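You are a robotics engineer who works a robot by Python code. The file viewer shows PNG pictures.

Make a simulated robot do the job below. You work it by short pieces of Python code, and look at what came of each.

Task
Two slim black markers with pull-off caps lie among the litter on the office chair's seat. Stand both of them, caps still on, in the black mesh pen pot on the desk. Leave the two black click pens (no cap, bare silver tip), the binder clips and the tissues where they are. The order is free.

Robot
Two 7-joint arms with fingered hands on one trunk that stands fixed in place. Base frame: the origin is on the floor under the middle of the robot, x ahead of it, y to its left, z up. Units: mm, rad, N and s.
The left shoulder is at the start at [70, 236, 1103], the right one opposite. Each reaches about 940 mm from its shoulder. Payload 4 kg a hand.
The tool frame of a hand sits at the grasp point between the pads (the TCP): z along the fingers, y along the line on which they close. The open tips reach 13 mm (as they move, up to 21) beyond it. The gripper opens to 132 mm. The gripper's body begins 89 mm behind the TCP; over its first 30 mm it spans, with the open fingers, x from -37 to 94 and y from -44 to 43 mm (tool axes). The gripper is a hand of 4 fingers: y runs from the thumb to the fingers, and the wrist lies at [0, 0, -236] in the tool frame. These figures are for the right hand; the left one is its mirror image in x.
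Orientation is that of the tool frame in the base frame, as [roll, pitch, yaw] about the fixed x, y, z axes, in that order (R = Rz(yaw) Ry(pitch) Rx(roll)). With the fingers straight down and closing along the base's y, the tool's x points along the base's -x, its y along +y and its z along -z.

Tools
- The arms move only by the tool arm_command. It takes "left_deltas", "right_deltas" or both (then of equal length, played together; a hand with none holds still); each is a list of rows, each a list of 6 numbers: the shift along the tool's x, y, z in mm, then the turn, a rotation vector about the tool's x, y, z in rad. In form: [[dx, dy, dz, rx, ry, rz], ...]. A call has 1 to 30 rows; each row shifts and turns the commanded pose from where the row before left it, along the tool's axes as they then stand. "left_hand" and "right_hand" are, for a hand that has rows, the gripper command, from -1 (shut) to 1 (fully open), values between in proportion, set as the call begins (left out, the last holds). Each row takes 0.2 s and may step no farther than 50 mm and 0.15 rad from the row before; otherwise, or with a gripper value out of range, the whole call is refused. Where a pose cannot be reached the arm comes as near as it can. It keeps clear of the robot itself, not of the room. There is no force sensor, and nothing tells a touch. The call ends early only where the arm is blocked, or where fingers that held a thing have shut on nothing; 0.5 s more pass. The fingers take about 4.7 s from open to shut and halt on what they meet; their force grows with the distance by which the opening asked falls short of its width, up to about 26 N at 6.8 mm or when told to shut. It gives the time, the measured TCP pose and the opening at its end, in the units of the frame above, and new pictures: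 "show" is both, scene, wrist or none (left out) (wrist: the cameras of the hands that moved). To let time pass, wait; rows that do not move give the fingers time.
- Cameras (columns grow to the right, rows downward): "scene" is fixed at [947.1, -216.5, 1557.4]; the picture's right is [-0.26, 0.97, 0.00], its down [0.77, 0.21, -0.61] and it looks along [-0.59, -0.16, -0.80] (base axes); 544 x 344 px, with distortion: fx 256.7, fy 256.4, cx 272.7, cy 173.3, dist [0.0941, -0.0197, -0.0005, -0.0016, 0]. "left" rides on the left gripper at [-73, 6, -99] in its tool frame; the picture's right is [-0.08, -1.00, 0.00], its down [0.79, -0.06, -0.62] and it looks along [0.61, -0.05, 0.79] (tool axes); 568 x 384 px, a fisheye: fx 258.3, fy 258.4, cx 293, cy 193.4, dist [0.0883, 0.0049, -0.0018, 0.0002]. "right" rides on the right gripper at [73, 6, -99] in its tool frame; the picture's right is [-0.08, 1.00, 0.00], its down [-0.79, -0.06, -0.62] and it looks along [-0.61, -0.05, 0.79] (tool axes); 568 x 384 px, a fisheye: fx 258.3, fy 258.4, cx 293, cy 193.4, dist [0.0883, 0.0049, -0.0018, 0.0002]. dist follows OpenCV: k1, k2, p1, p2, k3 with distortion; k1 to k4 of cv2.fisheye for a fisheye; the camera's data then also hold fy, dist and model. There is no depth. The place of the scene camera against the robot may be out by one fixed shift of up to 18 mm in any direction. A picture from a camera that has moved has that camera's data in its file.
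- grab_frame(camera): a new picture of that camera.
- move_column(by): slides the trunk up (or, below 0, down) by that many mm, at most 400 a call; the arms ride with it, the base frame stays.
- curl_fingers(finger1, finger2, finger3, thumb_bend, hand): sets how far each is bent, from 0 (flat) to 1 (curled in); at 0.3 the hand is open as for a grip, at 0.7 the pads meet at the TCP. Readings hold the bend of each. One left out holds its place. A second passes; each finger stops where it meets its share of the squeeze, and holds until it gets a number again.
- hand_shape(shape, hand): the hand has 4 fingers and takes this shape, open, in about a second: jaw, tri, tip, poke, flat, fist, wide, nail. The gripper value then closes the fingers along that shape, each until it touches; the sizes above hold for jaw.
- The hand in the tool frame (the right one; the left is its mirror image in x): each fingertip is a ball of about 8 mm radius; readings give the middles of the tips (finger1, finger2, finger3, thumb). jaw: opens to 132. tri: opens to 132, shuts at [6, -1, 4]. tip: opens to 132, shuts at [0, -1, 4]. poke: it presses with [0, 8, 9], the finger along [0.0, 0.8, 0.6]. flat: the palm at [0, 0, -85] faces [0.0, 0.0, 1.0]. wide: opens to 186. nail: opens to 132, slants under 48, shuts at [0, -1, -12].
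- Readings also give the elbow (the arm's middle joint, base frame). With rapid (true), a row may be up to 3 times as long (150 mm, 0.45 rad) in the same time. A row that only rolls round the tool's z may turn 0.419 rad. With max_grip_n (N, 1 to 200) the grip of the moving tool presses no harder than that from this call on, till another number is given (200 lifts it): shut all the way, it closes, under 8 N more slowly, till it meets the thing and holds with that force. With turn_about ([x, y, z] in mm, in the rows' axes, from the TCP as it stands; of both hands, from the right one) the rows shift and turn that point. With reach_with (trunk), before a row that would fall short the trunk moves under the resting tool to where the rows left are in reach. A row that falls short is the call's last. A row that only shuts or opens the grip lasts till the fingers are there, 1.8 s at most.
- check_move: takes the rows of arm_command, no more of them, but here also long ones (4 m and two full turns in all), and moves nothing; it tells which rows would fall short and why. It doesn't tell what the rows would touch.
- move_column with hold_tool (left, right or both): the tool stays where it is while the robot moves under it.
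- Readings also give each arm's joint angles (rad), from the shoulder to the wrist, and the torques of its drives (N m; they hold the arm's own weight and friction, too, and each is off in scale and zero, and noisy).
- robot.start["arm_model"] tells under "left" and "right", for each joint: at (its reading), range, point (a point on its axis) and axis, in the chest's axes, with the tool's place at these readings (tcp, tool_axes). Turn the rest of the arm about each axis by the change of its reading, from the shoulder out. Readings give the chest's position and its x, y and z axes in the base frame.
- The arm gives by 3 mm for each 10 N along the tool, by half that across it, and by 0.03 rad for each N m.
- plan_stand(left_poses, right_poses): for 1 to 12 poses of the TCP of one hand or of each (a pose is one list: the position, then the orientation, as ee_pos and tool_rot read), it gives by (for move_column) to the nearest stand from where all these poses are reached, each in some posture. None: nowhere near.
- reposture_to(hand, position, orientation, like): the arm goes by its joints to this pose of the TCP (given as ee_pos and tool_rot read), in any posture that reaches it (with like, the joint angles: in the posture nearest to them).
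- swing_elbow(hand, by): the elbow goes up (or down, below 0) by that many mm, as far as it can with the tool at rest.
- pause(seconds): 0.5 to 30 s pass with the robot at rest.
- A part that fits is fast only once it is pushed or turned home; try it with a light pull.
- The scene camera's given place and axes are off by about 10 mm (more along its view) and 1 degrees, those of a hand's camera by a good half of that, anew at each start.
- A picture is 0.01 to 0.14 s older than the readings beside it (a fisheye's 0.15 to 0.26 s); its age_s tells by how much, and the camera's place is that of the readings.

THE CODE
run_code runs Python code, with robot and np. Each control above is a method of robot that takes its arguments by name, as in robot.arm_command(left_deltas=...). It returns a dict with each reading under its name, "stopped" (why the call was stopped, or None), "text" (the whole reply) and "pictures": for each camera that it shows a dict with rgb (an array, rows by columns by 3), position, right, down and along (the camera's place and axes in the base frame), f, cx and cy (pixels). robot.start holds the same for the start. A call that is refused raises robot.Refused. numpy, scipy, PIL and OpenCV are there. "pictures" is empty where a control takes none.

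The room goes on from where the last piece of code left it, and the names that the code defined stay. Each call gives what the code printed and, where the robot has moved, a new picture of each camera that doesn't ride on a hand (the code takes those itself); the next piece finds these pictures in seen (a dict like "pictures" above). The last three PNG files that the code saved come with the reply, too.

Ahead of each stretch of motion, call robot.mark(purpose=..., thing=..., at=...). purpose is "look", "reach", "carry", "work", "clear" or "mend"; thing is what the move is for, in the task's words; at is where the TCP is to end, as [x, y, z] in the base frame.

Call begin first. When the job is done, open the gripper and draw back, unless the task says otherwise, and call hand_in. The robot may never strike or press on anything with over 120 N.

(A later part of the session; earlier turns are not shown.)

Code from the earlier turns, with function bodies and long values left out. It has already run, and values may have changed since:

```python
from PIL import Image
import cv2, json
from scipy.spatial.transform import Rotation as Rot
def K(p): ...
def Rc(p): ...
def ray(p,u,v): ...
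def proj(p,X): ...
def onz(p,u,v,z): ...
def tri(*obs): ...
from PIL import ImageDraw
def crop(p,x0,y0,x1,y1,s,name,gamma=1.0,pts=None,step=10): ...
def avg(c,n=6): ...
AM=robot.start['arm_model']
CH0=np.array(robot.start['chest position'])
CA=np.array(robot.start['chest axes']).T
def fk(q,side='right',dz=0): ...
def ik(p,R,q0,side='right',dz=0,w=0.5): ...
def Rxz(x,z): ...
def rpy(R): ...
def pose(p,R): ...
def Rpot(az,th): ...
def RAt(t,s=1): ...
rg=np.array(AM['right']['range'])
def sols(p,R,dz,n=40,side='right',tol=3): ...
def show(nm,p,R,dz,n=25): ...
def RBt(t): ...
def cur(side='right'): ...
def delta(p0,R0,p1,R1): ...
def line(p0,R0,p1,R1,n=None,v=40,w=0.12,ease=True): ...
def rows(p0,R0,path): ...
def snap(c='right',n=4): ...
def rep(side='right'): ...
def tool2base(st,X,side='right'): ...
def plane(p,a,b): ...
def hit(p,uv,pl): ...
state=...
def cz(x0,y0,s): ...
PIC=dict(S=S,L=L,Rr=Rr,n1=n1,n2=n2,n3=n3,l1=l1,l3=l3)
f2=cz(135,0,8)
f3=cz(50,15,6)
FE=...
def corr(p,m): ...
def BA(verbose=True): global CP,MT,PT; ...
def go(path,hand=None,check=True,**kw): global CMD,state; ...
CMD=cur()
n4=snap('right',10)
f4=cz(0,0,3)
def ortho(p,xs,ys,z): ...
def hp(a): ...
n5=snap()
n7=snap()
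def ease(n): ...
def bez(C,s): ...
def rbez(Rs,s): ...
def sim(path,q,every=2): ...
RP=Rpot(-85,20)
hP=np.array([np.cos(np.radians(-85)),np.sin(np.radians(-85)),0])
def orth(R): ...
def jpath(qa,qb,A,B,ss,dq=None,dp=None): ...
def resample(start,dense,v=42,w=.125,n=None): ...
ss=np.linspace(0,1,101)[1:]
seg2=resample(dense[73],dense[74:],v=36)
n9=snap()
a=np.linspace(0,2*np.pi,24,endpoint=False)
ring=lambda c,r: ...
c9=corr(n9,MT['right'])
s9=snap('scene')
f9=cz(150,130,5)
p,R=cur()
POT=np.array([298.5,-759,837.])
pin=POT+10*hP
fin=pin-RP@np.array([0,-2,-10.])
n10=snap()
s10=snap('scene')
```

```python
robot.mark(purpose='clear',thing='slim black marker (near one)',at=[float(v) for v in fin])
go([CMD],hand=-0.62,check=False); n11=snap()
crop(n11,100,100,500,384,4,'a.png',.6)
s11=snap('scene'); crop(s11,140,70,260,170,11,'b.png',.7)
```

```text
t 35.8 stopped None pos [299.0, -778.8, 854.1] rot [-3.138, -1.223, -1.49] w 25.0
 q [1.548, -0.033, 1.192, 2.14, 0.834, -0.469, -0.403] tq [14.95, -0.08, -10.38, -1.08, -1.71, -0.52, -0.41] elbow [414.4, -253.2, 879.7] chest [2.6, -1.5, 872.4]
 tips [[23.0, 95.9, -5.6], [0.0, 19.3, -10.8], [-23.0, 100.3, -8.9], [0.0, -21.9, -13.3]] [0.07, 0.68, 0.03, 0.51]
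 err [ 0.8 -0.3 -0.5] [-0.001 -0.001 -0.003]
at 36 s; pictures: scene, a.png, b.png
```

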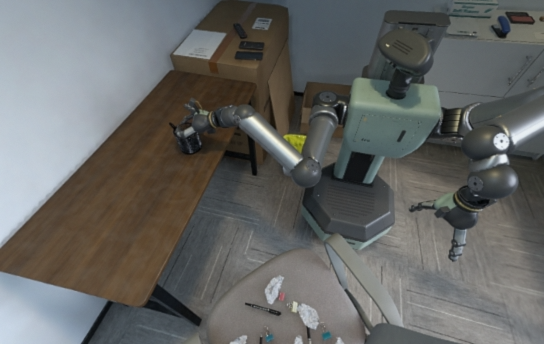

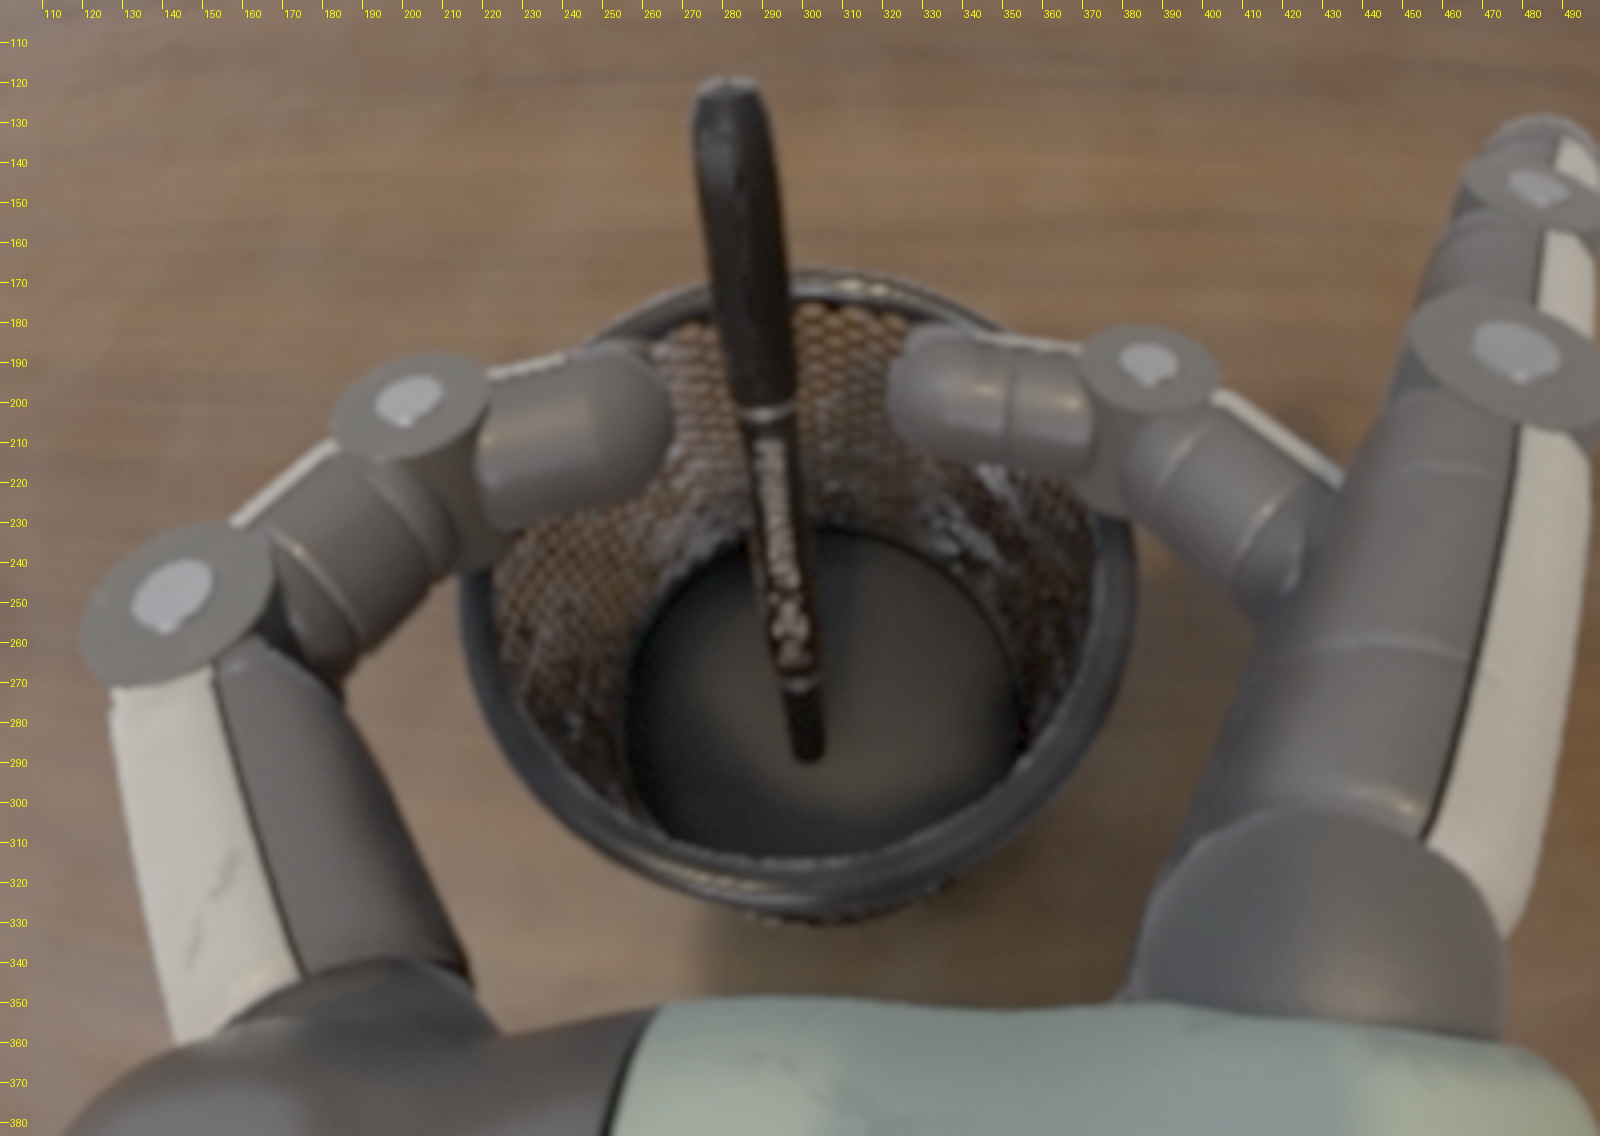

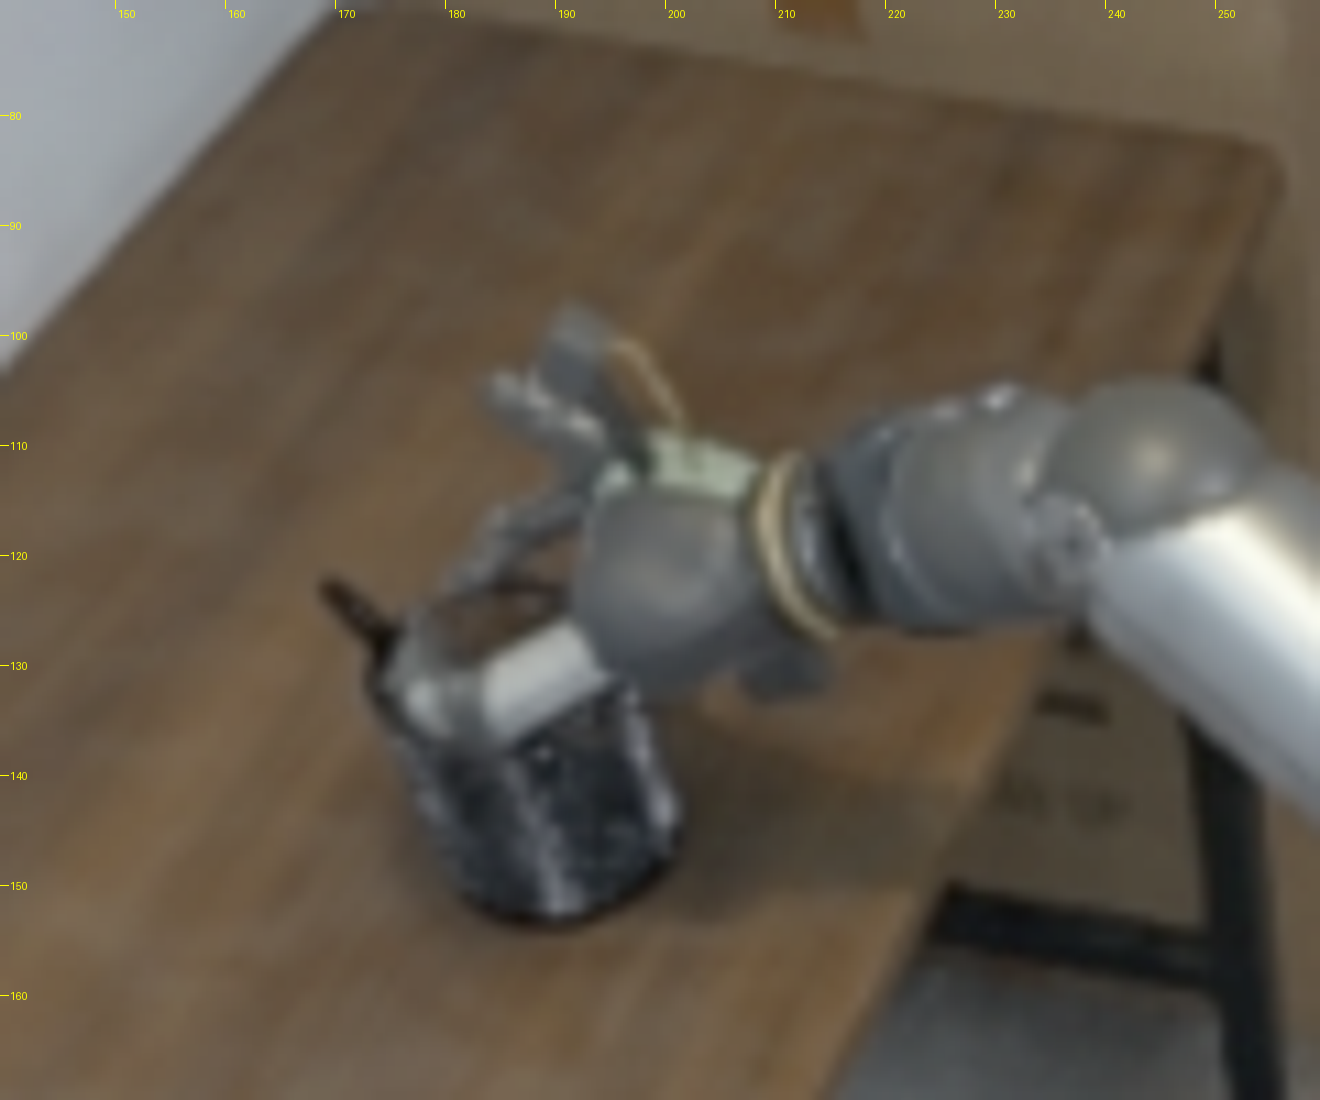

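```python
c7=corr(n7,MT['right'])
print('tissue tip',tri((CP['n2'],*f2(555,232)),(CP['n3'],*f3(582,752)),(CP['n4'],*f4(325,630)),(c7,*f4(395,637))))
print('tissue tip2',tri((CP['n2'],*f2(625,222)),(CP['n3'],*f3(700,715)),(CP['n4'],*f4(418,614))))
print('tissue left',tri((CP['n2'],*f2(480,38)),(CP['n3'],*f3(461,545)),(CP['n4'],*f4(264,483)),(c7,*f4(326,514))))
xs=np.arange(660,960,.25);ys=np.arange(-200,-460,-.25)
def omap(p,z,name,pts=[]):
    im=Image.fromarray(np.clip(ortho(p,xs,ys,z),0,255).astype(np.uint8)); d=ImageDraw.Draw(im)
    for x in range(660,960,20): d.line([(x-660)*4,0,(x-660)*4,10],fill='yellow'); d.text(((x-660)*4+2,10),str(x),fill='yellow')
    for y in range(-200,-460,-20): d.line([0,(-200-y)*4,10,(-200-y)*4],fill='yellow'); d.text((12,(-200-y)*4),str(y),fill='yellow')
    for x,y,r in pts: d.ellipse([(x-660-r)*4,(-200-y-r)*4,(x-660+r)*4,(-200-y+r)*4],outline='lime')
    im.save(name)
gy=-322
pts=[(770.5-21,gy,9.5),(770.5-44,gy,11),(770.5-70,gy,12),(770.5+20,gy,8),(770.5+43,gy,9),(871,gy+23,8),(871,gy-23,8)]
omap(CP['n2'],469,'a.png',pts); omap(CP['n2'],485,'b.png',pts)
```

```text
tissue tip (array([ 743.7, -299. ,  488.5]), [1.9, 1.2, 1.6, 2.1])
tissue tip2 (array([ 746.4, -286.3,  469.9]), [0.9, 1.0, 1.0])
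tissue left (array([ 720.7, -322.4,  479.9]), [0.9, 0.5, 1.1, 1.2])
at 36 s; pictures: a.png, b.png
```

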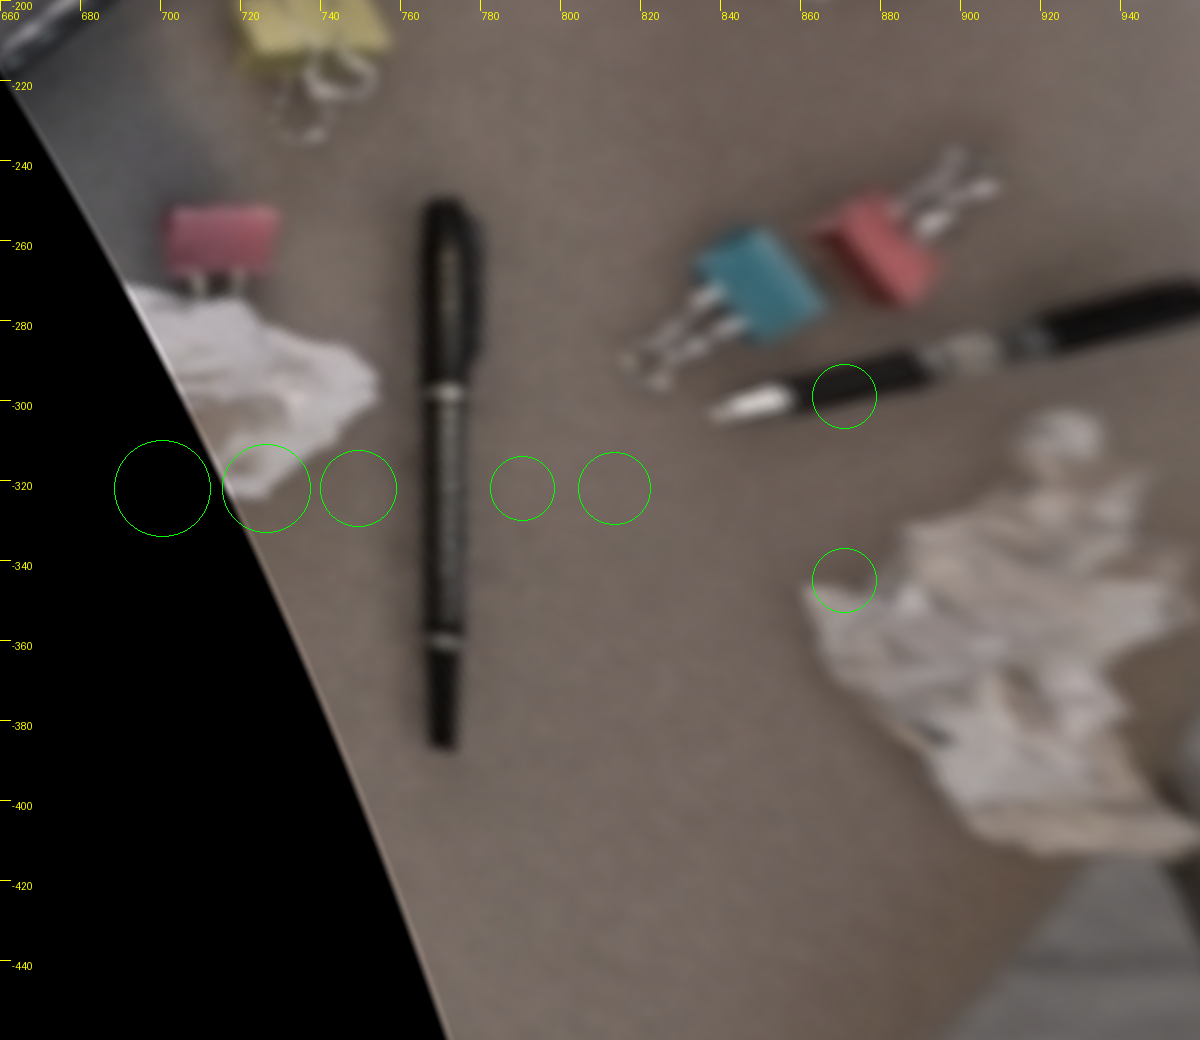

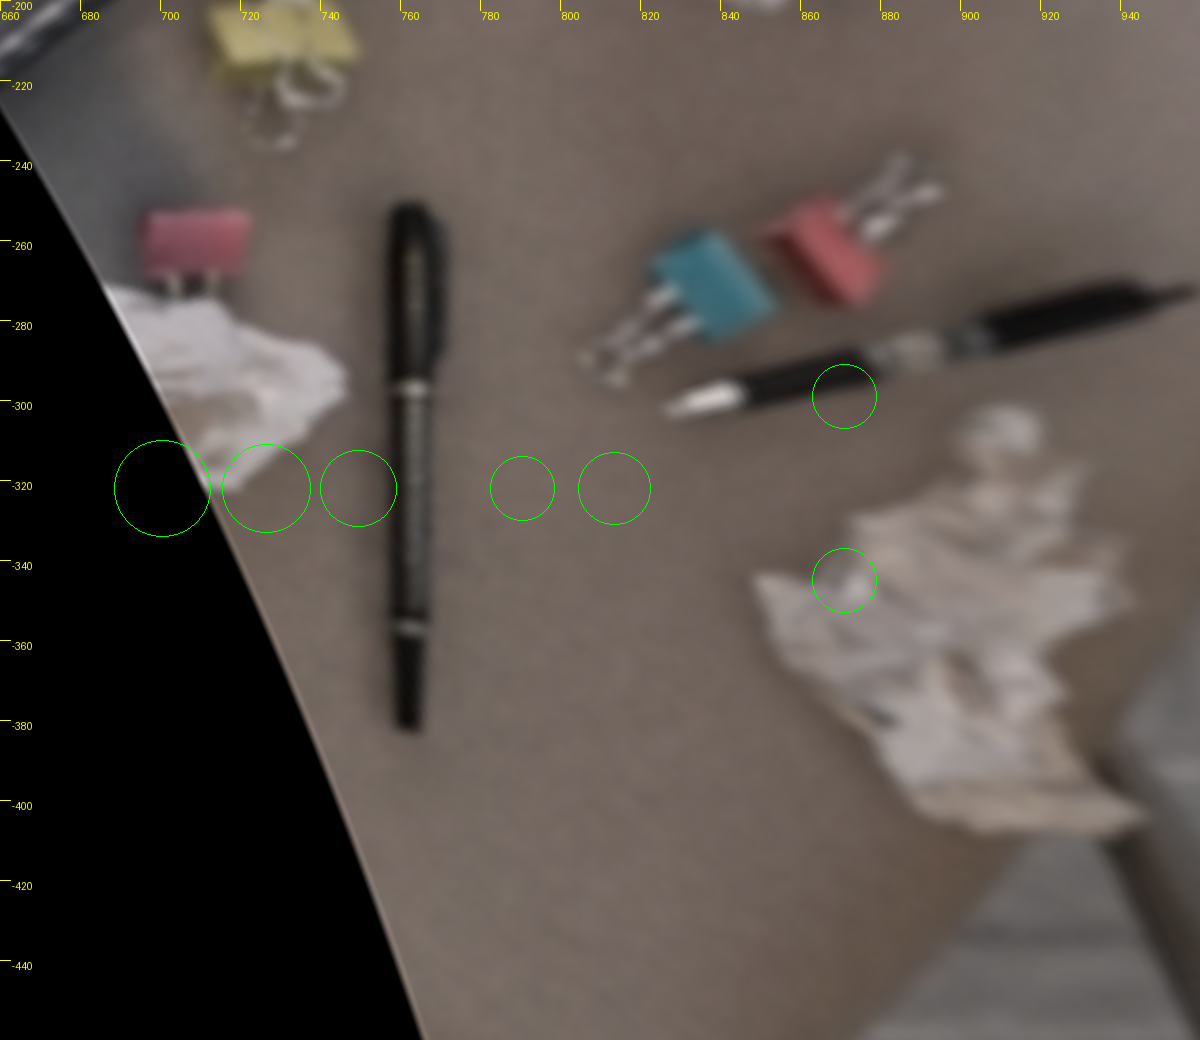

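```python
def onx(cp,st,uv,x):
    o,d=ray(cp,*uv); p=np.array(st['right_ee_pos']);R=Rot.from_euler('xyz',st['right_tool_rot']).as_matrix()
    o=R.T@(o-p);d=R.T@d; return (o+d*(x-o[0])/d[0]).round(1)
for nm,uv,x in [('th k',(202.5,199),10),('th k edge',(183.5,205),10),('th k2',(144,247),11),('th k2 e',(121.5,256),11),('f2 k',(386,190),8),('f2 k e',(403,194),8),('f1 k',(505.5,153),31),('f1 k2',(496,193),32)]: print(nm,onx(CP['n4'],n4['state'],uv,x))
c5=corr(n5,MT['right'])
def tmask(p,seed,thr=None):
    a=p['rgb'].astype(float); b=cv2.GaussianBlur(a[...,2],(0,0),.6)
    u,v=np.round(proj(p,seed)[0]).astype(int); v=min(max(v,0),b.shape[0]-1)
    w=b[max(v-45,0):v+45,max(u-60,0):u+60]; hi=np.median(b[max(v-2,0):v+3,u-2:u+3]); bg=np.percentile(w,35)
    m=(b>bg+(hi-bg)*.4).astype(np.uint8); m=cv2.morphologyEx(m,cv2.MORPH_OPEN,np.ones((2,2),np.uint8),anchor=(0,0)) if False else m
    n,lab=cv2.connectedComponents(m); l=np.bincount(lab[max(v-3,0):v+4,u-3:u+4].ravel(),minlength=2)[1:].argmax()+1
    pts=np.argwhere(lab==l)[:,::-1].astype(np.int32); out=np.zeros_like(m); cv2.fillConvexPoly(out,cv2.convexHull(pts),1); return out
tiles=[]
def hull(views,seed,box):
    g=np.stack(np.meshgrid(*[np.arange(a,b,2.) for a,b in box],indexing='ij'),-1).reshape(-1,3); keep=np.ones(len(g),bool)
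    for p in views:
        m=tmask(p,seed); uv=np.round(proj(p,g)).astype(int); H,W=m.shape; ins=(uv[:,0]>=0)&(uv[:,0]<W)&(uv[:,1]>=0)&(uv[:,1]<H)
        k=np.ones(len(g),bool); k[ins]=m[uv[ins,1],uv[ins,0]]>0; keep&=k
        im=p['rgb'].copy(); cv2.drawContours(im,cv2.findContours(m,cv2.RETR_EXTERNAL,cv2.CHAIN_APPROX_NONE)[0],-1,(0,255,0),1)
        x,y,w,h=cv2.boundingRect(m); tiles.append(cv2.resize(im[max(y-8,0):y+h+8,max(x-8,0):x+w+8],(280,280)))
    return g[keep]
T1=hull([CP[k] for k in ('S','Rr','n3','n4','l1')]+[c7],[695,-295,478],[(630,770),(-345,-250),(463,510)])
T3=hull([CP[k] for k in ('Rr','n2','n3','l1')],[890,-365,478],[(835,970),(-425,-290),(463,520)])
Image.fromarray(np.vstack([np.hstack(tiles[:5]),np.hstack(tiles[5:10])])).save('a.png')
hm=np.zeros((130,180)); 
for T in (T1,T3):
    for x,y,z in T: j,i=int((-200-y)/2),int((x-620)/2); hm[j,i]=max(hm[j,i],z-463)
print(T1.min(0),T1.max(0),T3.min(0),T3.max(0))
for y in range(-296,-352,-4): print(y,' '.join('%2d'%hm[int((-200-y)/2),int((x-620)/2)] for x in range(650,760,6)),'|',' '.join('%2d'%hm[int((-200-y)/2),int((x-620)/2)] for x in range(840,910,6)))
```

```text
th k [ 10.  -41.4 -16.2]
th k edge [ 10.  -49.7 -19.8]
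th k2 [ 11.  -57.6 -45.5]
th k2 e [ 11.  -66.1 -50.2]
f2 k [  8.   40.5 -15.1]
f2 k e [  8.   47.3 -18.6]
f1 k [ 31.   86.9 -25.2]
f1 k2 [ 32.   63.4 -50.5]
[ 644. -327.  463.] [ 750. -269.  509.] [ 851. -413.  463.] [ 959. -305.  519.]
-296  0 20 38 40 42 42 46 46 44 42 40 38 34 32 30 24 18  0  0 |  0  0  0  0  0  0  0  0  0  0  0  0
-300  0  0 28 36 36 38 40 42 40 38 36 34 32 28 26 22 18  0  0 |  0  0  0  0  0  0  0  0  0  0  0  0
-304  0  0  0 26 32 28 36 38 36 34 32 30 28 26 22 18 14  0  0 |  0  0  0  0  0  0  0  0  0  0  0  0
-308  0  0  0  0 22 24 28 32 30 28 28 26 24 22 18 14 10  0  0 |  0  0  0  0  0  0  0  0  0  0  0  0
-312  0  0  0  0  0 20 22 26 24 24 24 22 20 18 16  0  0  0  0 |  0  0  0  0  0  0  0  0  0  0  0 28
-316  0  0  0  0  0  0 16 18 20 20 18 16 14 12  0  0  0  0  0 |  0  0  0  0  0  0  0  0  0 36 32 30
-320  0  0  0  0  0  0  0 10 12 12 12 12 10  8  0  0  0  0  0 |  0  0  0  0  0  0  0  0 38 36 34 32
-324  0  0  0  0  0  0  0  0  0  6  6  6  0  0  0  0  0  0  0 |  0  0  0  0  0  0  0 44 42 38 36 34
-328  0  0  0  0  0  0  0  0  0  0  0  0  0  0  0  0  0  0  0 |  0  0  0  0  0 52 50 46 42 40 38 34
-332  0  0  0  0  0  0  0  0  0  0  0  0  0  0  0  0  0  0  0 |  0  0  0  0 54 52 50 48 46 42 40 36
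-336  0  0  0  0  0  0  0  0  0  0  0  0  0  0  0  0  0  0  0 |  0  0  0 56 54 52 50 48 44 44 42 38
-340  0  0  0  0  0  0  0  0  0  0  0  0  0  0  0  0  0  0  0 |  0  0  0 56 54 52 50 48 46 44 40 38
-344  0  0  0  0  0  0  0  0  0  0  0  0  0  0  0  0  0  0  0 |  0  0 56 56 54 52 50 48 46 44 40 40
-348  0  0  0  0  0  0  0  0  0  0  0  0  0  0  0  0  0  0  0 |  0  0  0 56 54 52 50 48 46 44 40 40
at 36 s; pictures: a.png
```

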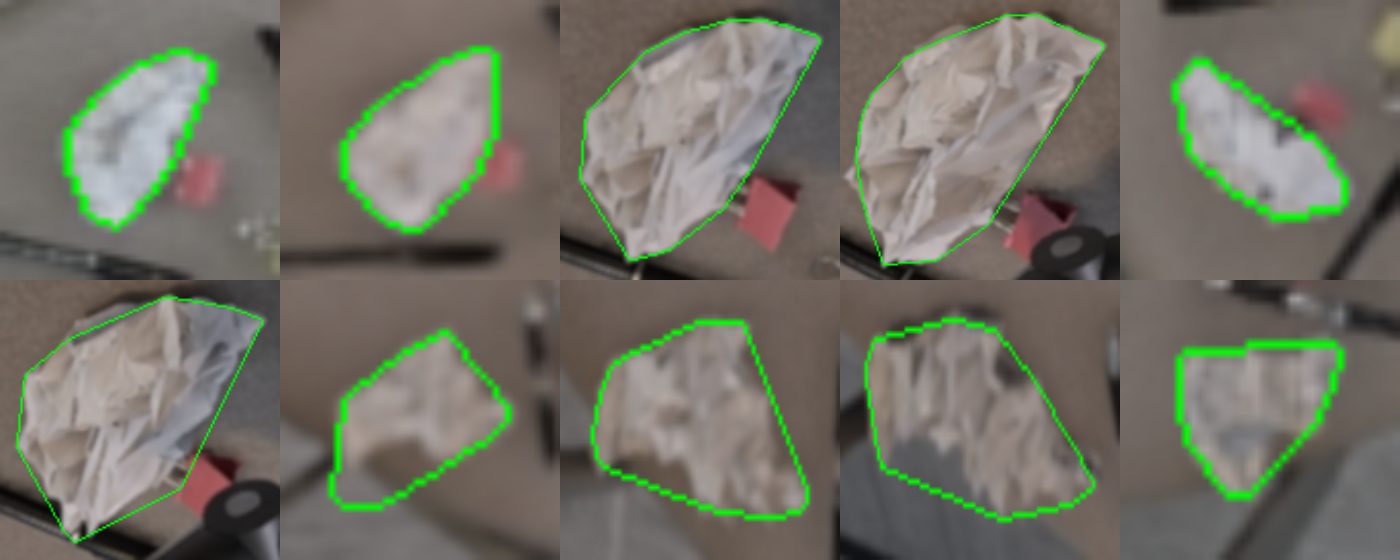

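```python
from scipy.spatial import cKDTree
seg=lambda a,b,n=12:np.linspace(a,b,n)
OB=np.r_[T1,T3,[[720.7,-322.4,480],[743.7,-299,488.5]],seg([838,-303,474],[976,-272,474],60),seg([838,-308,469],[976,-277,469],60),seg([818,-295,478],[845,-275,474]),seg([815,-290,470],[845,-275,474])]
KD=cKDTree(OB)
def handballs():
    B=[]
    for ch,r in [([[0,-21.4,-12],[0,-41.4,-16],[0,-57.6,-45.5]],11),([[0,20,-11],[0,40.5,-15],[0,55,-40]],9)]+[([[x,101,-12],[x,87,-25],[x,63,-50]],9) for x in (23,-23)]+[([[x,88,-6],[x,76,-20],[x,57,-46]],9) for x in (23,-23)]:
        for a_,b_ in zip(ch[:-1],ch[1:]): B+= [np.r_[p,r] for p in seg(a_,b_,6)]
    return np.array(B)
HB=handballs()
def RA2(psi,t=0):
    ps=np.radians(psi);t=np.radians(t); return Rxz([np.sin(ps),-np.cos(ps),0],[np.sin(t),0,-np.cos(t)])
for y0 in (-326,-330,-334,-338,-342,-346):
    print(y0,[(psi,round(float((KD.query(np.array([770.6,y0,461])+HB[:,:3]@RA2(psi).T)[0]-HB[:,3]).min()),1)) for psi in (0,4,8,12,16)])
for sh in (130,155,180):
  for x in (770.6,774,778):
    print(sh,x,robot.check_move(right_deltas=[delta(*CMD,np.array([x,-335,461+sh]),RA2(10))])['text'].split('\n')[0][-190:])
DZ=state['chest position'][2]-CH0[2]
for t in (0,1,2,4): print(t,*[np.round(v,2) for v in ik(np.array([770.6,-335,461+155]),RA2(10,t),np.array([1.3,.1,0,.5,0,-1.7,2.8]),dz=DZ)])
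```

```text
-326 [(0, -9.0), (4, -8.6), (8, -8.2), (12, -7.2), (16, -2.8)]
-330 [(0, -8.8), (4, -8.6), (8, -8.2), (12, -4.2), (16, 1.1)]
-334 [(0, -8.8), (4, -8.6), (8, -5.6), (12, -0.4), (16, 4.6)]
-338 [(0, -8.6), (4, -7.2), (8, -1.9), (12, 3.2), (16, 8.2)]
-342 [(0, -8.6), (4, -3.3), (8, 1.6), (12, 6.7), (16, 11.9)]
-346 [(0, -5.2), (4, -0.2), (8, 5.2), (12, 10.4), (16, 15.5)]
130 770.6 ts end (1 is at the shoulder); short by 59.0 mm and 0.105 rad; another posture of the arm reaches the last pose; with reach_with the robot looks for a place from which the rows are in reach)
130 774 is at the shoulder); short by 63.0 mm and 0.122 rad; the last pose is in reach with the trunk moved by -50.0 mm; with reach_with the robot looks for a place from which the rows are in reach)
130 778 e reaches the last pose from here; it does with the tool turned by [0.052, -0.262, 0.0] rad about the base axes; with reach_with the robot looks for a place from which the rows are in reach)
155 770.6 ts end (1 is at the shoulder); short by 59.0 mm and 0.105 rad; another posture of the arm reaches the last pose; with reach_with the robot looks for a place from which the rows are in reach)
155 774 ts end (1 is at the shoulder); short by 63.0 mm and 0.105 rad; another posture of the arm reaches the last pose; with reach_with the robot looks for a place from which the rows are in reach)
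155 778 e reaches the last pose from here; it does with the tool turned by [0.052, -0.262, 0.0] rad about the base axes; with reach_with the robot looks for a place from which the rows are in reach)
180 770.6 ts end (1 is at the shoulder); short by 62.0 mm and 0.105 rad; another posture of the arm reaches the last pose; with reach_with the robot looks for a place from which the rows are in reach)
180 774 ts end (1 is at the shoulder); short by 66.0 mm and 0.122 rad; another posture of the arm reaches the last pose; with reach_with the robot looks for a place from which the rows are in reach)
180 778 e reaches the last pose from here; it does with the tool turned by [0.052, -0.262, 0.0] rad about the base axes; with reach_with the robot looks for a place from which the rows are in reach)
0 [ 1.38  0.14  0.02  0.32  0.01 -1.7   2.82] 0.0
1 [ 1.32  0.13  0.03  0.43  0.02 -1.74  2.81] 0.0
2 [ 1.28  0.13  0.04  0.51  0.02 -1.76  2.81] 0.0
4 [ 1.22  0.13  0.05  0.63  0.02 -1.78  2.8 ] 0.0
at 36 s; pictures: scene
```

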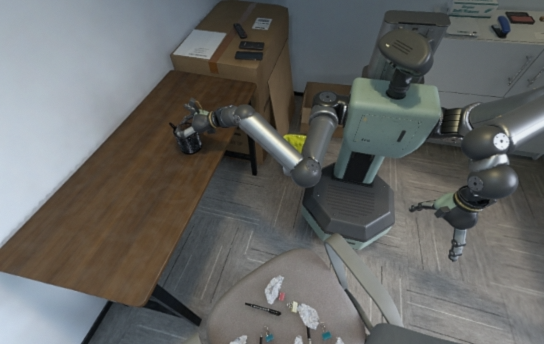

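```python
qc=np.array(state['right_joint angles'])
gA=np.array([770.6,-339,461.]); RgA=RA2(12,0.7)
back=CMD[0]+[6,22,55]; qb,_=ik(back,RP,qc,dz=DZ)
hA=gA+[-8,0,155+50]; RhA=RA2(12,4); qa,e=ik(hA,RhA,np.array([1.3,.1,0,.5,0,-1.7,2.8]),dz=DZ); print(qa.round(2),e)
HP=np.array([[-32,108,-10],[32,108,-10],[0,-85,-45],[94,0,-100],[-70,0,-130],[-10,0,0]])
for dq in ([0]*7,[0,0,0,0,.5,-.2,0]):
    dense=line(*CMD,back,RP,n=6,ease=False)+jpath(qb,qa,(back,RP),(hA,RhA),ss,dq=dq)
    path=resample(CMD,dense,v=45,w=.14); rr=np.array(rows(*CMD,path)); print(len(path),np.linalg.norm(rr[:,:3],axis=1).sum(),np.linalg.norm(rr[:,3:],axis=1).sum())
    sim(path,qc,3)
    if len(path)<=30: print(robot.check_move(right_deltas=rr.tolist())['text'].split('\n')[0])
```

```text
[ 1.25  0.14  0.06  0.71  0.   -1.89  2.78] 0.00105282093039863
31 1221.0956799835158 3.3001748152050974
0 [ 299. -774.  865.] [ 0.08 -0.94 -0.34] [ 1.57 -0.04  1.17  2.14  0.85 -0.44 -0.43] 0.0 elb [ 419. -251.  884.] wr [ 280. -553.  946.] desk 96 pot 16
3 [ 339. -767.  956.] [ 0.16 -0.96 -0.23] [ 1.66 -0.09  1.06  2.07  0.85 -0.4  -0.38] 0.0 elb [ 416. -234.  921.] wr [ 302. -540. 1010.] desk 175 pot 81
6 [ 432. -762. 1052.] [ 0.36 -0.93 -0.  ] [ 1.72 -0.12  1.05  1.92  0.66 -0.53 -0.1 ] 0.0 elb [ 413. -222.  938.] wr [ 346. -542. 1053.] desk 243 pot 153
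9 [ 539. -720. 1119.] [ 0.59 -0.79  0.13] [ 1.79 -0.17  1.09  1.77  0.54 -0.65  0.09] 0.0 elb [ 407. -205.  962.] wr [ 399. -532. 1088.] desk 296 pot 244
12 [ 649. -648. 1144.] [ 0.8  -0.58  0.14] [ 1.86 -0.22  1.14  1.59  0.57 -0.75  0.18] 0.0 elb [ 399. -190.  983.] wr [ 459. -511. 1111.] desk 325 pot 347
15 [ 746. -560. 1118.] [ 0.94 -0.34  0.  ] [ 1.89 -0.23  1.18  1.39  0.74 -0.79  0.22] 0.0 elb [ 394. -187.  994.] wr [ 524. -480. 1117.] desk 292 pot 436
18 [ 816. -474. 1045.] [ 0.96 -0.12 -0.24] [ 1.9  -0.2   1.21  1.13  0.99 -0.76  0.28] 0.0 elb [ 395. -197.  996.] wr [ 589. -444. 1102.] desk 232 pot 500
21 [ 848. -402.  937.] [ 0.84  0.02 -0.54] [ 1.89 -0.12  1.25  0.8   1.19 -0.62  0.45] 0.0 elb [ 399. -224.  990.] wr [ 649. -407. 1065.] desk 191 pot 531
24 [ 837. -357.  818.] [ 0.58  0.07 -0.81] [ 1.86  0.09  1.13  0.16  1.28 -0.57  0.96] 0.2 elb [ 396. -297.  983.] wr [ 699. -374. 1009.] desk 185 pot 528
27 [ 795. -339.  714.] [ 0.26  0.04 -0.96] [ 1.68  0.07  0.22  0.03  0.97 -1.36  1.75] 0.0 elb [ 411. -267.  941.] wr [ 734. -349.  942.] desk 201 pot 496
30 [ 763. -339.  666.] [ 0.07 -0.   -1.  ] [ 1.6   0.07  0.01  0.03  0.83 -1.56  2.03] 0.0 elb [ 416. -259.  913.] wr [ 746. -339.  902.] desk 191 pot 474
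27 1056.637606587338 3.016170387493143
0 [ 299. -774.  865.] [ 0.08 -0.94 -0.34] [ 1.57 -0.04  1.17  2.14  0.85 -0.44 -0.43] 0.0 elb [ 419. -251.  884.] wr [ 280. -553.  946.] desk 96 pot 15
3 [ 356. -758.  937.] [ 0.22 -0.93 -0.28] [ 1.69 -0.1   1.09  2.07  0.9  -0.43 -0.4 ] 0.0 elb [ 415. -229.  930.] wr [ 304. -538. 1004.] desk 152 pot 54
6 [ 474. -736.  995.] [ 0.51 -0.84 -0.16] [ 1.8  -0.16  1.14  1.93  0.86 -0.59 -0.14] 0.0 elb [ 406. -211.  964.] wr [ 352. -537. 1034.] desk 180 pot 96
9 [ 587. -680. 1036.] [ 0.76 -0.64 -0.1 ] [ 1.91 -0.2   1.23  1.76  0.87 -0.7   0.05] 0.0 elb [ 394. -196.  997.] wr [ 408. -528. 1060.] desk 202 pot 221
12 [ 690. -596. 1044.] [ 0.92 -0.38 -0.14] [ 1.99 -0.21  1.33  1.55  0.99 -0.74  0.17] 0.0 elb [ 383. -194. 1021.] wr [ 474. -507. 1077.] desk 200 pot 338
15 [ 771. -499. 1005.] [ 0.95 -0.1  -0.31] [ 2.02 -0.17  1.42  1.27  1.16 -0.67  0.3 ] 0.0 elb [ 381. -207. 1029.] wr [ 548. -477. 1078.] desk 193 pot 435
18 [ 815. -411.  916.] [ 0.81  0.11 -0.58] [ 1.99 -0.09  1.5   0.89  1.31 -0.49  0.53] 0.0 elb [ 389. -237. 1016.] wr [ 625. -436. 1053.] desk 177 pot 497
21 [ 813. -355.  800.] [ 0.51  0.15 -0.85] [1.95 0.18 2.12 0.31 1.33 0.3  0.75] 0.3 elb [ 389. -326.  983.] wr [ 692. -391. 1000.] desk 207 pot 510
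24 [ 777. -338.  694.] [ 0.17  0.05 -0.98] [1.89 0.14 2.57 0.46 1.15 0.91 0.61] 14.5 elb [ 403. -303.  956.] wr [ 720. -345.  923.] desk 192 pot 485
26 [ 763. -339.  666.] [ 0.07 -0.   -1.  ] [1.87 0.12 2.57 0.49 1.13 0.98 0.62] 18.7 elb [ 407. -294.  947.] wr [ 724. -334.  899.] desk 191 pot 474
every row is in reach
at 36 s; pictures: scene
```

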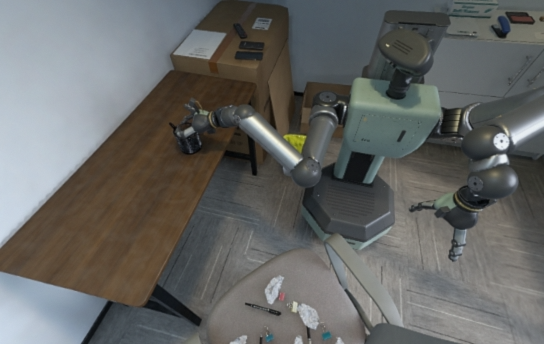

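```python
import time
m_=AM['right']; AX=np.array(m_['axis']);AX/=np.linalg.norm(AX,axis=1)[:,None]; PN=np.array(m_['point']); AT=np.array(m_['at']); TCP=np.array(m_['tcp']); TA=orth(np.array(m_['tool_axes']).T); CAo=orth(CA)
KS=np.array([[[0,-a[2],a[1]],[a[2],0,-a[0]],[-a[1],a[0],0]] for a in AX]); KS2=KS@KS
def fkb(Q,dz):
    N=len(Q); R=np.tile(CAo,(N,1,1)); t=np.tile(CH0+[0,0,dz],(N,1)); P_=[];A_=[]
    for i in range(7):
        P_.append(R@PN[i]+t); A_.append(R@AX[i]); d=(Q[:,i]-AT[i])[:,None,None]
        R=R@(np.eye(3)+np.sin(d)*KS[i]+(1-np.cos(d))*KS2[i]); t=P_[-1]-R@PN[i]
    tcp=R@TCP+t; P_=np.stack(P_,1);A_=np.stack(A_,1)
    J=np.concatenate([np.cross(A_,tcp[:,None]-P_)/300,A_],2).transpose(0,2,1)
    return tcp,R@TA,P_,J
def mkpath(X,A,B,s,roll=0):
    b1,b2=3*s*(1-s)**2,3*s*s*(1-s)
    p=A[0]+(B[0]-A[0])*s+200*(X[:,0:3]*b1+X[:,3:6]*b2)
    R=Rot.from_rotvec(X[:,6:9]*b1+X[:,9:12]*b2).as_matrix()@rbez([A[1],B[1]],s)
    return p,R
def cost(X,A,B,q0,qT,WT,dz,HPs,n=36):
    N=len(X);Q=np.tile(q0,(N,1));c=np.zeros(N);pp=np.tile(A[0],(N,1));Rp=np.tile(A[1],(N,1,1))
    for s in np.linspace(0,1,n+1)[1:]:
        p,R=mkpath(X,A,B,s);Qp=Q.copy()
        for it in range(2):
            t,Rq,P_,J=fkb(Q,dz); e=np.c_[(p-t)/300,Rot.from_matrix(R@Rq.transpose(0,2,1)).as_rotvec()]
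            Q=Q+np.clip((J.transpose(0,2,1)@np.linalg.solve(J@J.transpose(0,2,1)+1e-4*np.eye(6),e[...,None]))[...,0],-.4,.4)
        c+=n*(((p-pp)**2).sum(1)/300**2+Rot.from_matrix(R@Rp.transpose(0,2,1)).magnitude()**2+.3*((Q-Qp)**2).sum(1))
        c+=100*(np.maximum(rg[:,0]+.12-Q,0)**2+np.maximum(Q-rg[:,1]+.12,0)**2).sum(1)+100*np.maximum(min(.5,q0[3])-Q[:,3],0)**2
        H=p[:,None]+HPs@R.transpose(0,2,1)
        dd=np.hypot(np.maximum(H[...,1]+620,0),np.maximum(H[...,2]-742,0)).min(1)
        dp=np.hypot(np.maximum(np.linalg.norm(H[...,:2]-POT[:2]-[0,-8],axis=2)-55,0),np.maximum(H[...,2]-850,0)).min(1)
        c+=(np.maximum(90-dd,0)/10)**2+(np.maximum(25-dp,0)/8)**2+(np.maximum(-400-P_[:,3,1],0)/20)**2+(np.maximum(H[...,0].max(1)-880,0)/20)**2+(np.maximum(min(A[0][2],B[0][2])-H[...,2].min(1),0)/5)**2
        pp,Rp=p,R
    return c+((Q-qT)**2*WT).sum(1),Q
def plan(A,B,q0,qT,WT,dz,HPs,seed=0,it=45,mu=None):
    r=np.random.default_rng(seed); mu=np.zeros(12) if mu is None else mu; C=np.eye(12)*.8; best=(1e18,)
    for k in range(it):
        X=r.multivariate_normal(mu,C,200); c,Q=cost(X,A,B,q0,qT,WT,dz,HPs); i=np.argsort(c)[:25]
        if c[i[0]]<best[0]: best=(c[i[0]],X[i[0]],Q[i[0]])
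        D=X[i]-mu; C=.5*C+.5*D.T@D/len(i); mu=X[i].mean(0)
    return best
def densep(x,A,B): return [tuple(v[0] for v in mkpath(x[None],A,B,s)) for s in ss]
t0=time.time()
b=plan((back,RP),(hA,RhA),qb,qa,np.array([20,20,40,40,30,20,10.]),DZ,HP); print(b[0],b[1].round(2),b[2].round(2),time.time()-t0)
dense=line(*CMD,back,RP,n=6,ease=False)+densep(b[1],(back,RP),(hA,RhA))
path=resample(CMD,dense,v=45,w=.14); rr=np.array(rows(*CMD,path)); print(len(path),np.linalg.norm(rr[:,:3],axis=1).sum(),np.linalg.norm(rr[:,3:],axis=1).sum())
sim(path,qc,2)
```

```text
28.941503317835057 [-0.64 -0.38  0.56  0.82  0.13  1.11 -1.68 -0.61  0.28  0.11 -1.28  1.75] [ 1.25  0.14  0.04  0.71  0.06 -1.89  2.73] 3.0016932487487793
27 797.82849226434 3.201595913909575
0 [ 299. -774.  865.] [ 0.08 -0.94 -0.34] [ 1.57 -0.04  1.17  2.14  0.85 -0.44 -0.43] 0.0 elb [ 419. -251.  884.] wr [ 280. -553.  946.] desk 96 pot 16
2 [ 305. -754.  911.] [ 0.1  -0.95 -0.3 ] [ 1.63 -0.09  1.08  2.16  0.89 -0.39 -0.49] 0.0 elb [ 418. -232.  907.] wr [ 282. -530.  982.] desk 140 pot 61
4 [ 320. -736.  917.] [ 0.22 -0.97 -0.07] [ 1.44 -0.17  1.14  2.31  0.63 -0.71 -0.18] 0.0 elb [ 417. -206.  840.] wr [ 267. -506.  933.] desk 116 pot 54
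6 [ 359. -702.  924.] [ 0.41 -0.9   0.11] [ 1.24 -0.24  1.24  2.39  0.15 -0.95  0.39] 0.0 elb [ 400. -183.  772.] wr [ 261. -489.  899.] desk 105 pot 35
8 [ 421. -656.  928.] [ 0.64 -0.76  0.14] [ 1.23 -0.28  1.38  2.4  -0.42 -1.13  0.91] 0.1 elb [ 396. -170.  764.] wr [ 271. -476.  894.] desk 118 pot 39
10 [ 493. -605.  923.] [ 0.81 -0.58  0.05] [ 1.22 -0.3   1.3   2.35 -0.46 -1.33  1.03] 0.0 elb [ 393. -161.  763.] wr [ 300. -468.  911.] desk 126 pot 113
12 [ 564. -553.  908.] [ 0.91 -0.39 -0.12] [ 1.02 -0.2   1.01  2.24 -0.4  -1.51  1.33] 0.0 elb [ 374. -193.  705.] wr [ 349. -461.  937.] desk 109 pot 204
14 [ 631. -502.  883.] [ 0.92 -0.22 -0.34] [ 0.95 -0.09  0.78  2.06 -0.35 -1.66  1.59] 0.0 elb [ 366. -228.  688.] wr [ 415. -450.  962.] desk 89 pot 289
16 [ 687. -454.  847.] [ 0.83 -0.11 -0.55] [ 0.94  0.01  0.57  1.84 -0.29 -1.77  1.84] 0.0 elb [ 367. -258.  690.] wr [ 492. -429.  978.] desk 103 pot 358
18 [ 726. -415.  805.] [ 0.67 -0.05 -0.74] [ 0.98  0.09  0.39  1.61 -0.21 -1.85  2.07] 0.0 elb [ 373. -279.  704.] wr [ 567. -403.  979.] desk 112 pot 406
20 [ 748. -385.  761.] [ 0.49 -0.03 -0.87] [ 1.04  0.13  0.24  1.37 -0.11 -1.9   2.28] 0.0 elb [ 382. -290.  724.] wr [ 632. -378.  967.] desk 143 pot 437
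22 [ 759. -362.  719.] [ 0.31 -0.02 -0.95] [ 1.11  0.15  0.13  1.12 -0.02 -1.92  2.47] 0.0 elb [ 392. -292.  749.] wr [ 687. -357.  944.] desk 179 pot 454
24 [ 763. -345.  682.] [ 0.14 -0.01 -0.99] [ 1.2   0.15  0.05  0.85  0.07 -1.91  2.63] 0.0 elb [ 402. -288.  778.] wr [ 730. -343.  916.] desk 191 pot 467
26 [ 763. -339.  666.] [ 0.07 -0.   -1.  ] [ 1.25  0.14  0.02  0.71  0.1  -1.89  2.7 ] 0.0 elb [ 407. -285.  794.] wr [ 746. -339.  902.] desk 191 pot 474
at 36 s; pictures: none, as the robot has not moved
```

```python
rg_true=rg.copy(); rg=rg.copy(); rg[3,1]=2.3
b=plan((back,RP),(hA,RhA),qb,qa,np.array([20,20,40,40,30,20,10.]),DZ,HP,mu=b[1]); print(b[0],b[1].round(2),b[2].round(2))
dense=line(*CMD,back,RP,n=6,ease=False)+densep(b[1],(back,RP),(hA,RhA))
path=resample(CMD,dense,v=45,w=.14); rr=np.array(rows(*CMD,path)); print(len(path),np.linalg.norm(rr[:,:3],axis=1).sum(),np.linalg.norm(rr[:,3:],axis=1).sum(),np.linalg.norm(rr[:,3:],axis=1).max())
sim(path,qc,2)
for dq in (-.3,.3):
    qq,_=ik(back,RP,qb+np.array([1,0,1,0,-1,0,0])*dq,dz=DZ); print(cost(b[1][None],(back,RP),(hA,RhA),qq,qa,np.ones(7),DZ,HP)[1].round(2))
print(robot.check_move(right_deltas=rows(*CMD,(path+[(gA+[0,0,155],RgA)])[-30:]))['text'])
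```

```text
31.031125287786637 [ 0.08 -0.96  0.69  0.61  0.46  1.14 -1.65 -0.82  0.19  0.14 -1.5   1.84] [ 1.25  0.14  0.03  0.71  0.07 -1.89  2.72]
29 830.2235835940687 3.397244003513403 0.13635171590677928
0 [ 299. -774.  865.] [ 0.08 -0.94 -0.34] [ 1.57 -0.04  1.17  2.14  0.85 -0.44 -0.43] 0.0 elb [ 419. -251.  884.] wr [ 280. -553.  945.] desk 96 pot 15
2 [ 309. -758.  911.] [ 0.1  -0.95 -0.31] [ 1.63 -0.09  1.08  2.14  0.89 -0.38 -0.48] 0.0 elb [ 418. -234.  908.] wr [ 286. -534.  984.] desk 140 pot 62
4 [ 347. -760.  922.] [ 0.21 -0.97 -0.09] [ 1.47 -0.14  1.16  2.18  0.59 -0.61 -0.09] 0.0 elb [ 418. -215.  849.] wr [ 298. -530.  942.] desk 122 pot 38
6 [ 397. -746.  933.] [ 0.37 -0.92  0.1 ] [ 1.35 -0.19  1.26  2.19  0.18 -0.77  0.38] 0.0 elb [ 411. -199.  805.] wr [ 310. -528.  910.] desk 111 pot 35
8 [ 456. -710.  940.] [ 0.57 -0.8   0.18] [ 1.33 -0.23  1.37  2.19 -0.23 -0.93  0.76] 0.0 elb [ 407. -189.  795.] wr [ 321. -521.  897.] desk 109 pot 54
10 [ 516. -659.  939.] [ 0.76 -0.62  0.16] [ 1.41 -0.26  1.48  2.17 -0.51 -1.14  0.96] 0.0 elb [ 411. -177.  820.] wr [ 335. -512.  901.] desk 122 pot 123
12 [ 572. -600.  929.] [ 0.9  -0.43  0.05] [ 1.38 -0.3   1.39  2.14 -0.46 -1.35  1.02] 0.0 elb [ 407. -165.  813.] wr [ 359. -499.  916.] desk 119 pot 200
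14 [ 624. -537.  908.] [ 0.97 -0.23 -0.12] [ 1.19 -0.26  1.12  2.07 -0.37 -1.51  1.25] 0.0 elb [ 394. -175.  757.] wr [ 396. -482.  937.] desk 96 pot 274
16 [ 670. -475.  877.] [ 0.94 -0.09 -0.34] [ 1.04 -0.17  0.84  1.96 -0.3  -1.65  1.54] 0.0 elb [ 379. -202.  714.] wr [ 449. -455.  956.] desk 93 pot 344
18 [ 706. -425.  836.] [ 0.83 -0.01 -0.56] [ 0.96 -0.05  0.6   1.81 -0.23 -1.76  1.83] 0.0 elb [ 371. -235.  695.] wr [ 509. -422.  968.] desk 113 pot 396
20 [ 730. -389.  794.] [ 0.68  0.01 -0.74] [ 0.96  0.04  0.4   1.62 -0.15 -1.84  2.08] 0.0 elb [ 371. -262.  698.] wr [ 570. -391.  968.] desk 133 pot 429
22 [ 746. -365.  753.] [ 0.5   0.   -0.87] [ 1.01  0.1   0.24  1.41 -0.07 -1.9   2.29] 0.0 elb [ 378. -279.  714.] wr [ 628. -365.  958.] desk 164 pot 446
24 [ 755. -350.  715.] [ 0.31 -0.01 -0.95] [ 1.08  0.13  0.12  1.16  0.01 -1.94  2.48] 0.0 elb [ 389. -286.  739.] wr [ 682. -348.  939.] desk 192 pot 458
26 [ 761. -341.  680.] [ 0.14 -0.   -0.99] [ 1.19  0.14  0.04  0.87  0.08 -1.92  2.63] 0.0 elb [ 401. -287.  773.] wr [ 728. -340.  914.] desk 193 pot 469
28 [ 763. -339.  666.] [ 0.07 -0.   -1.  ] [ 1.25  0.14  0.02  0.71  0.11 -1.89  2.69] 0.0 elb [ 407. -285.  794.] wr [ 746. -339.  902.] desk 191 pot 474
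[[ 1.26  0.14  0.15  0.69 -0.28 -1.89  3.01]]
[[ 1.27  0.14 -0.07  0.66  0.38 -1.89  2.46]]
every row is in reach
right fingertips at the last pose, as now bent (base frame): [[682.0, -381.0, 621.0], [751.0, -343.0, 626.0], [668.0, -337.0, 623.0], [792.0, -334.0, 629.0]]
at 36 s; pictures: scene
```

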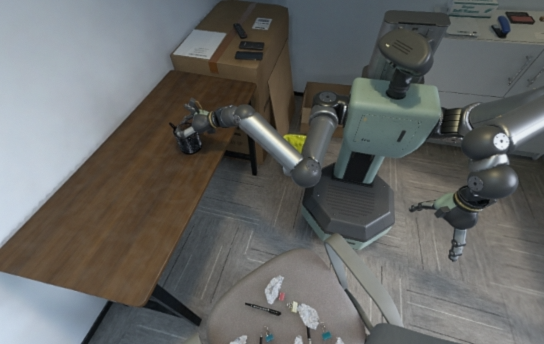

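```python
c11=corr(n11,MT['right']); f11=cz(100,100,4)
capTop=tri((c11,*f11(727,85)),(corr(s11,MT['scene']),*cz(140,70,11)(325,582))); tailB=onz(c11,*f11(808,752),744); print(capTop,tailB,np.linalg.norm(capTop[0]-tailB))
KP=cKDTree(np.r_[seg(tailB,capTop[0],40),ring(POT,45)])
HB2=np.r_[HB,[[-60,0,-130,22],[0,0,-110,45],[0,-35,-100,30],[80,0,-105,22]]]
def clr(path,KK): return [int((KK.query(p+HB2[:,:3]@R.T)[0]-HB2[:,3]-4).min()) for p,R in path]
x=b[1].copy(); x[2]+=.15
dense=line(*CMD,back,RP,n=6,ease=False)+densep(x,(back,RP),(hA,RhA)); path=resample(CMD,dense,v=45,w=.14)
cl=clr(path,KP); print(len(path),cl); qend=cost(x[None],(back,RP),(hA,RhA),qb,qa,np.ones(7),DZ,HP)[1][0]; print(qend.round(2))
if min(cl[2:])>25 and abs(qend[4])<.3 and len(path)<=30:
    robot.mark(purpose='reach',thing='slim black marker (far one)',at=[float(v) for v in gA])
    go(path,hand=-0.66); n12=snap(); crop(n12,0,0,568,384,3,'a.png',.7,step=20)
```

```text
(array([ 307. , -807.9,  869.7]), [2.1, 2.1]) [ 300.22507535 -752.38643538  744.        ] 137.579596819804
29 [18, 33, 49, 43, 42, 33, 30, 47, 60, 86, 118, 154, 191, 223, 252, 282, 313, 343, 371, 397, 421, 438, 450, 461, 471, 480, 489, 494, 497]
[ 1.26  0.14 -0.02  0.7   0.23 -1.89  2.6 ]
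t 42.1 stopped None pos [762.5, -336.6, 664.5] rot [-3.075, -0.016, -1.36] w 21.2
 q [1.255, 0.141, -0.052, 0.705, 0.307, -1.904, 2.525] tq [24.31, 1.23, -0.49, 7.99, 0.07, -0.17, -0.42] elbow [407.0, -282.9, 797.0] chest [3.8, 0.4, 871.9]
 tips [[24.0, 99.4, -9.2], [-0.8, 18.6, -10.4], [-22.4, 103.2, -12.3], [0.0, -21.0, -12.3]] [0.04, 0.69, 0.01, 0.52]
 err [-0.1  2.4 -1.5] [-0.002  0.001  0.002]
at 42 s; pictures: scene, a.png
```

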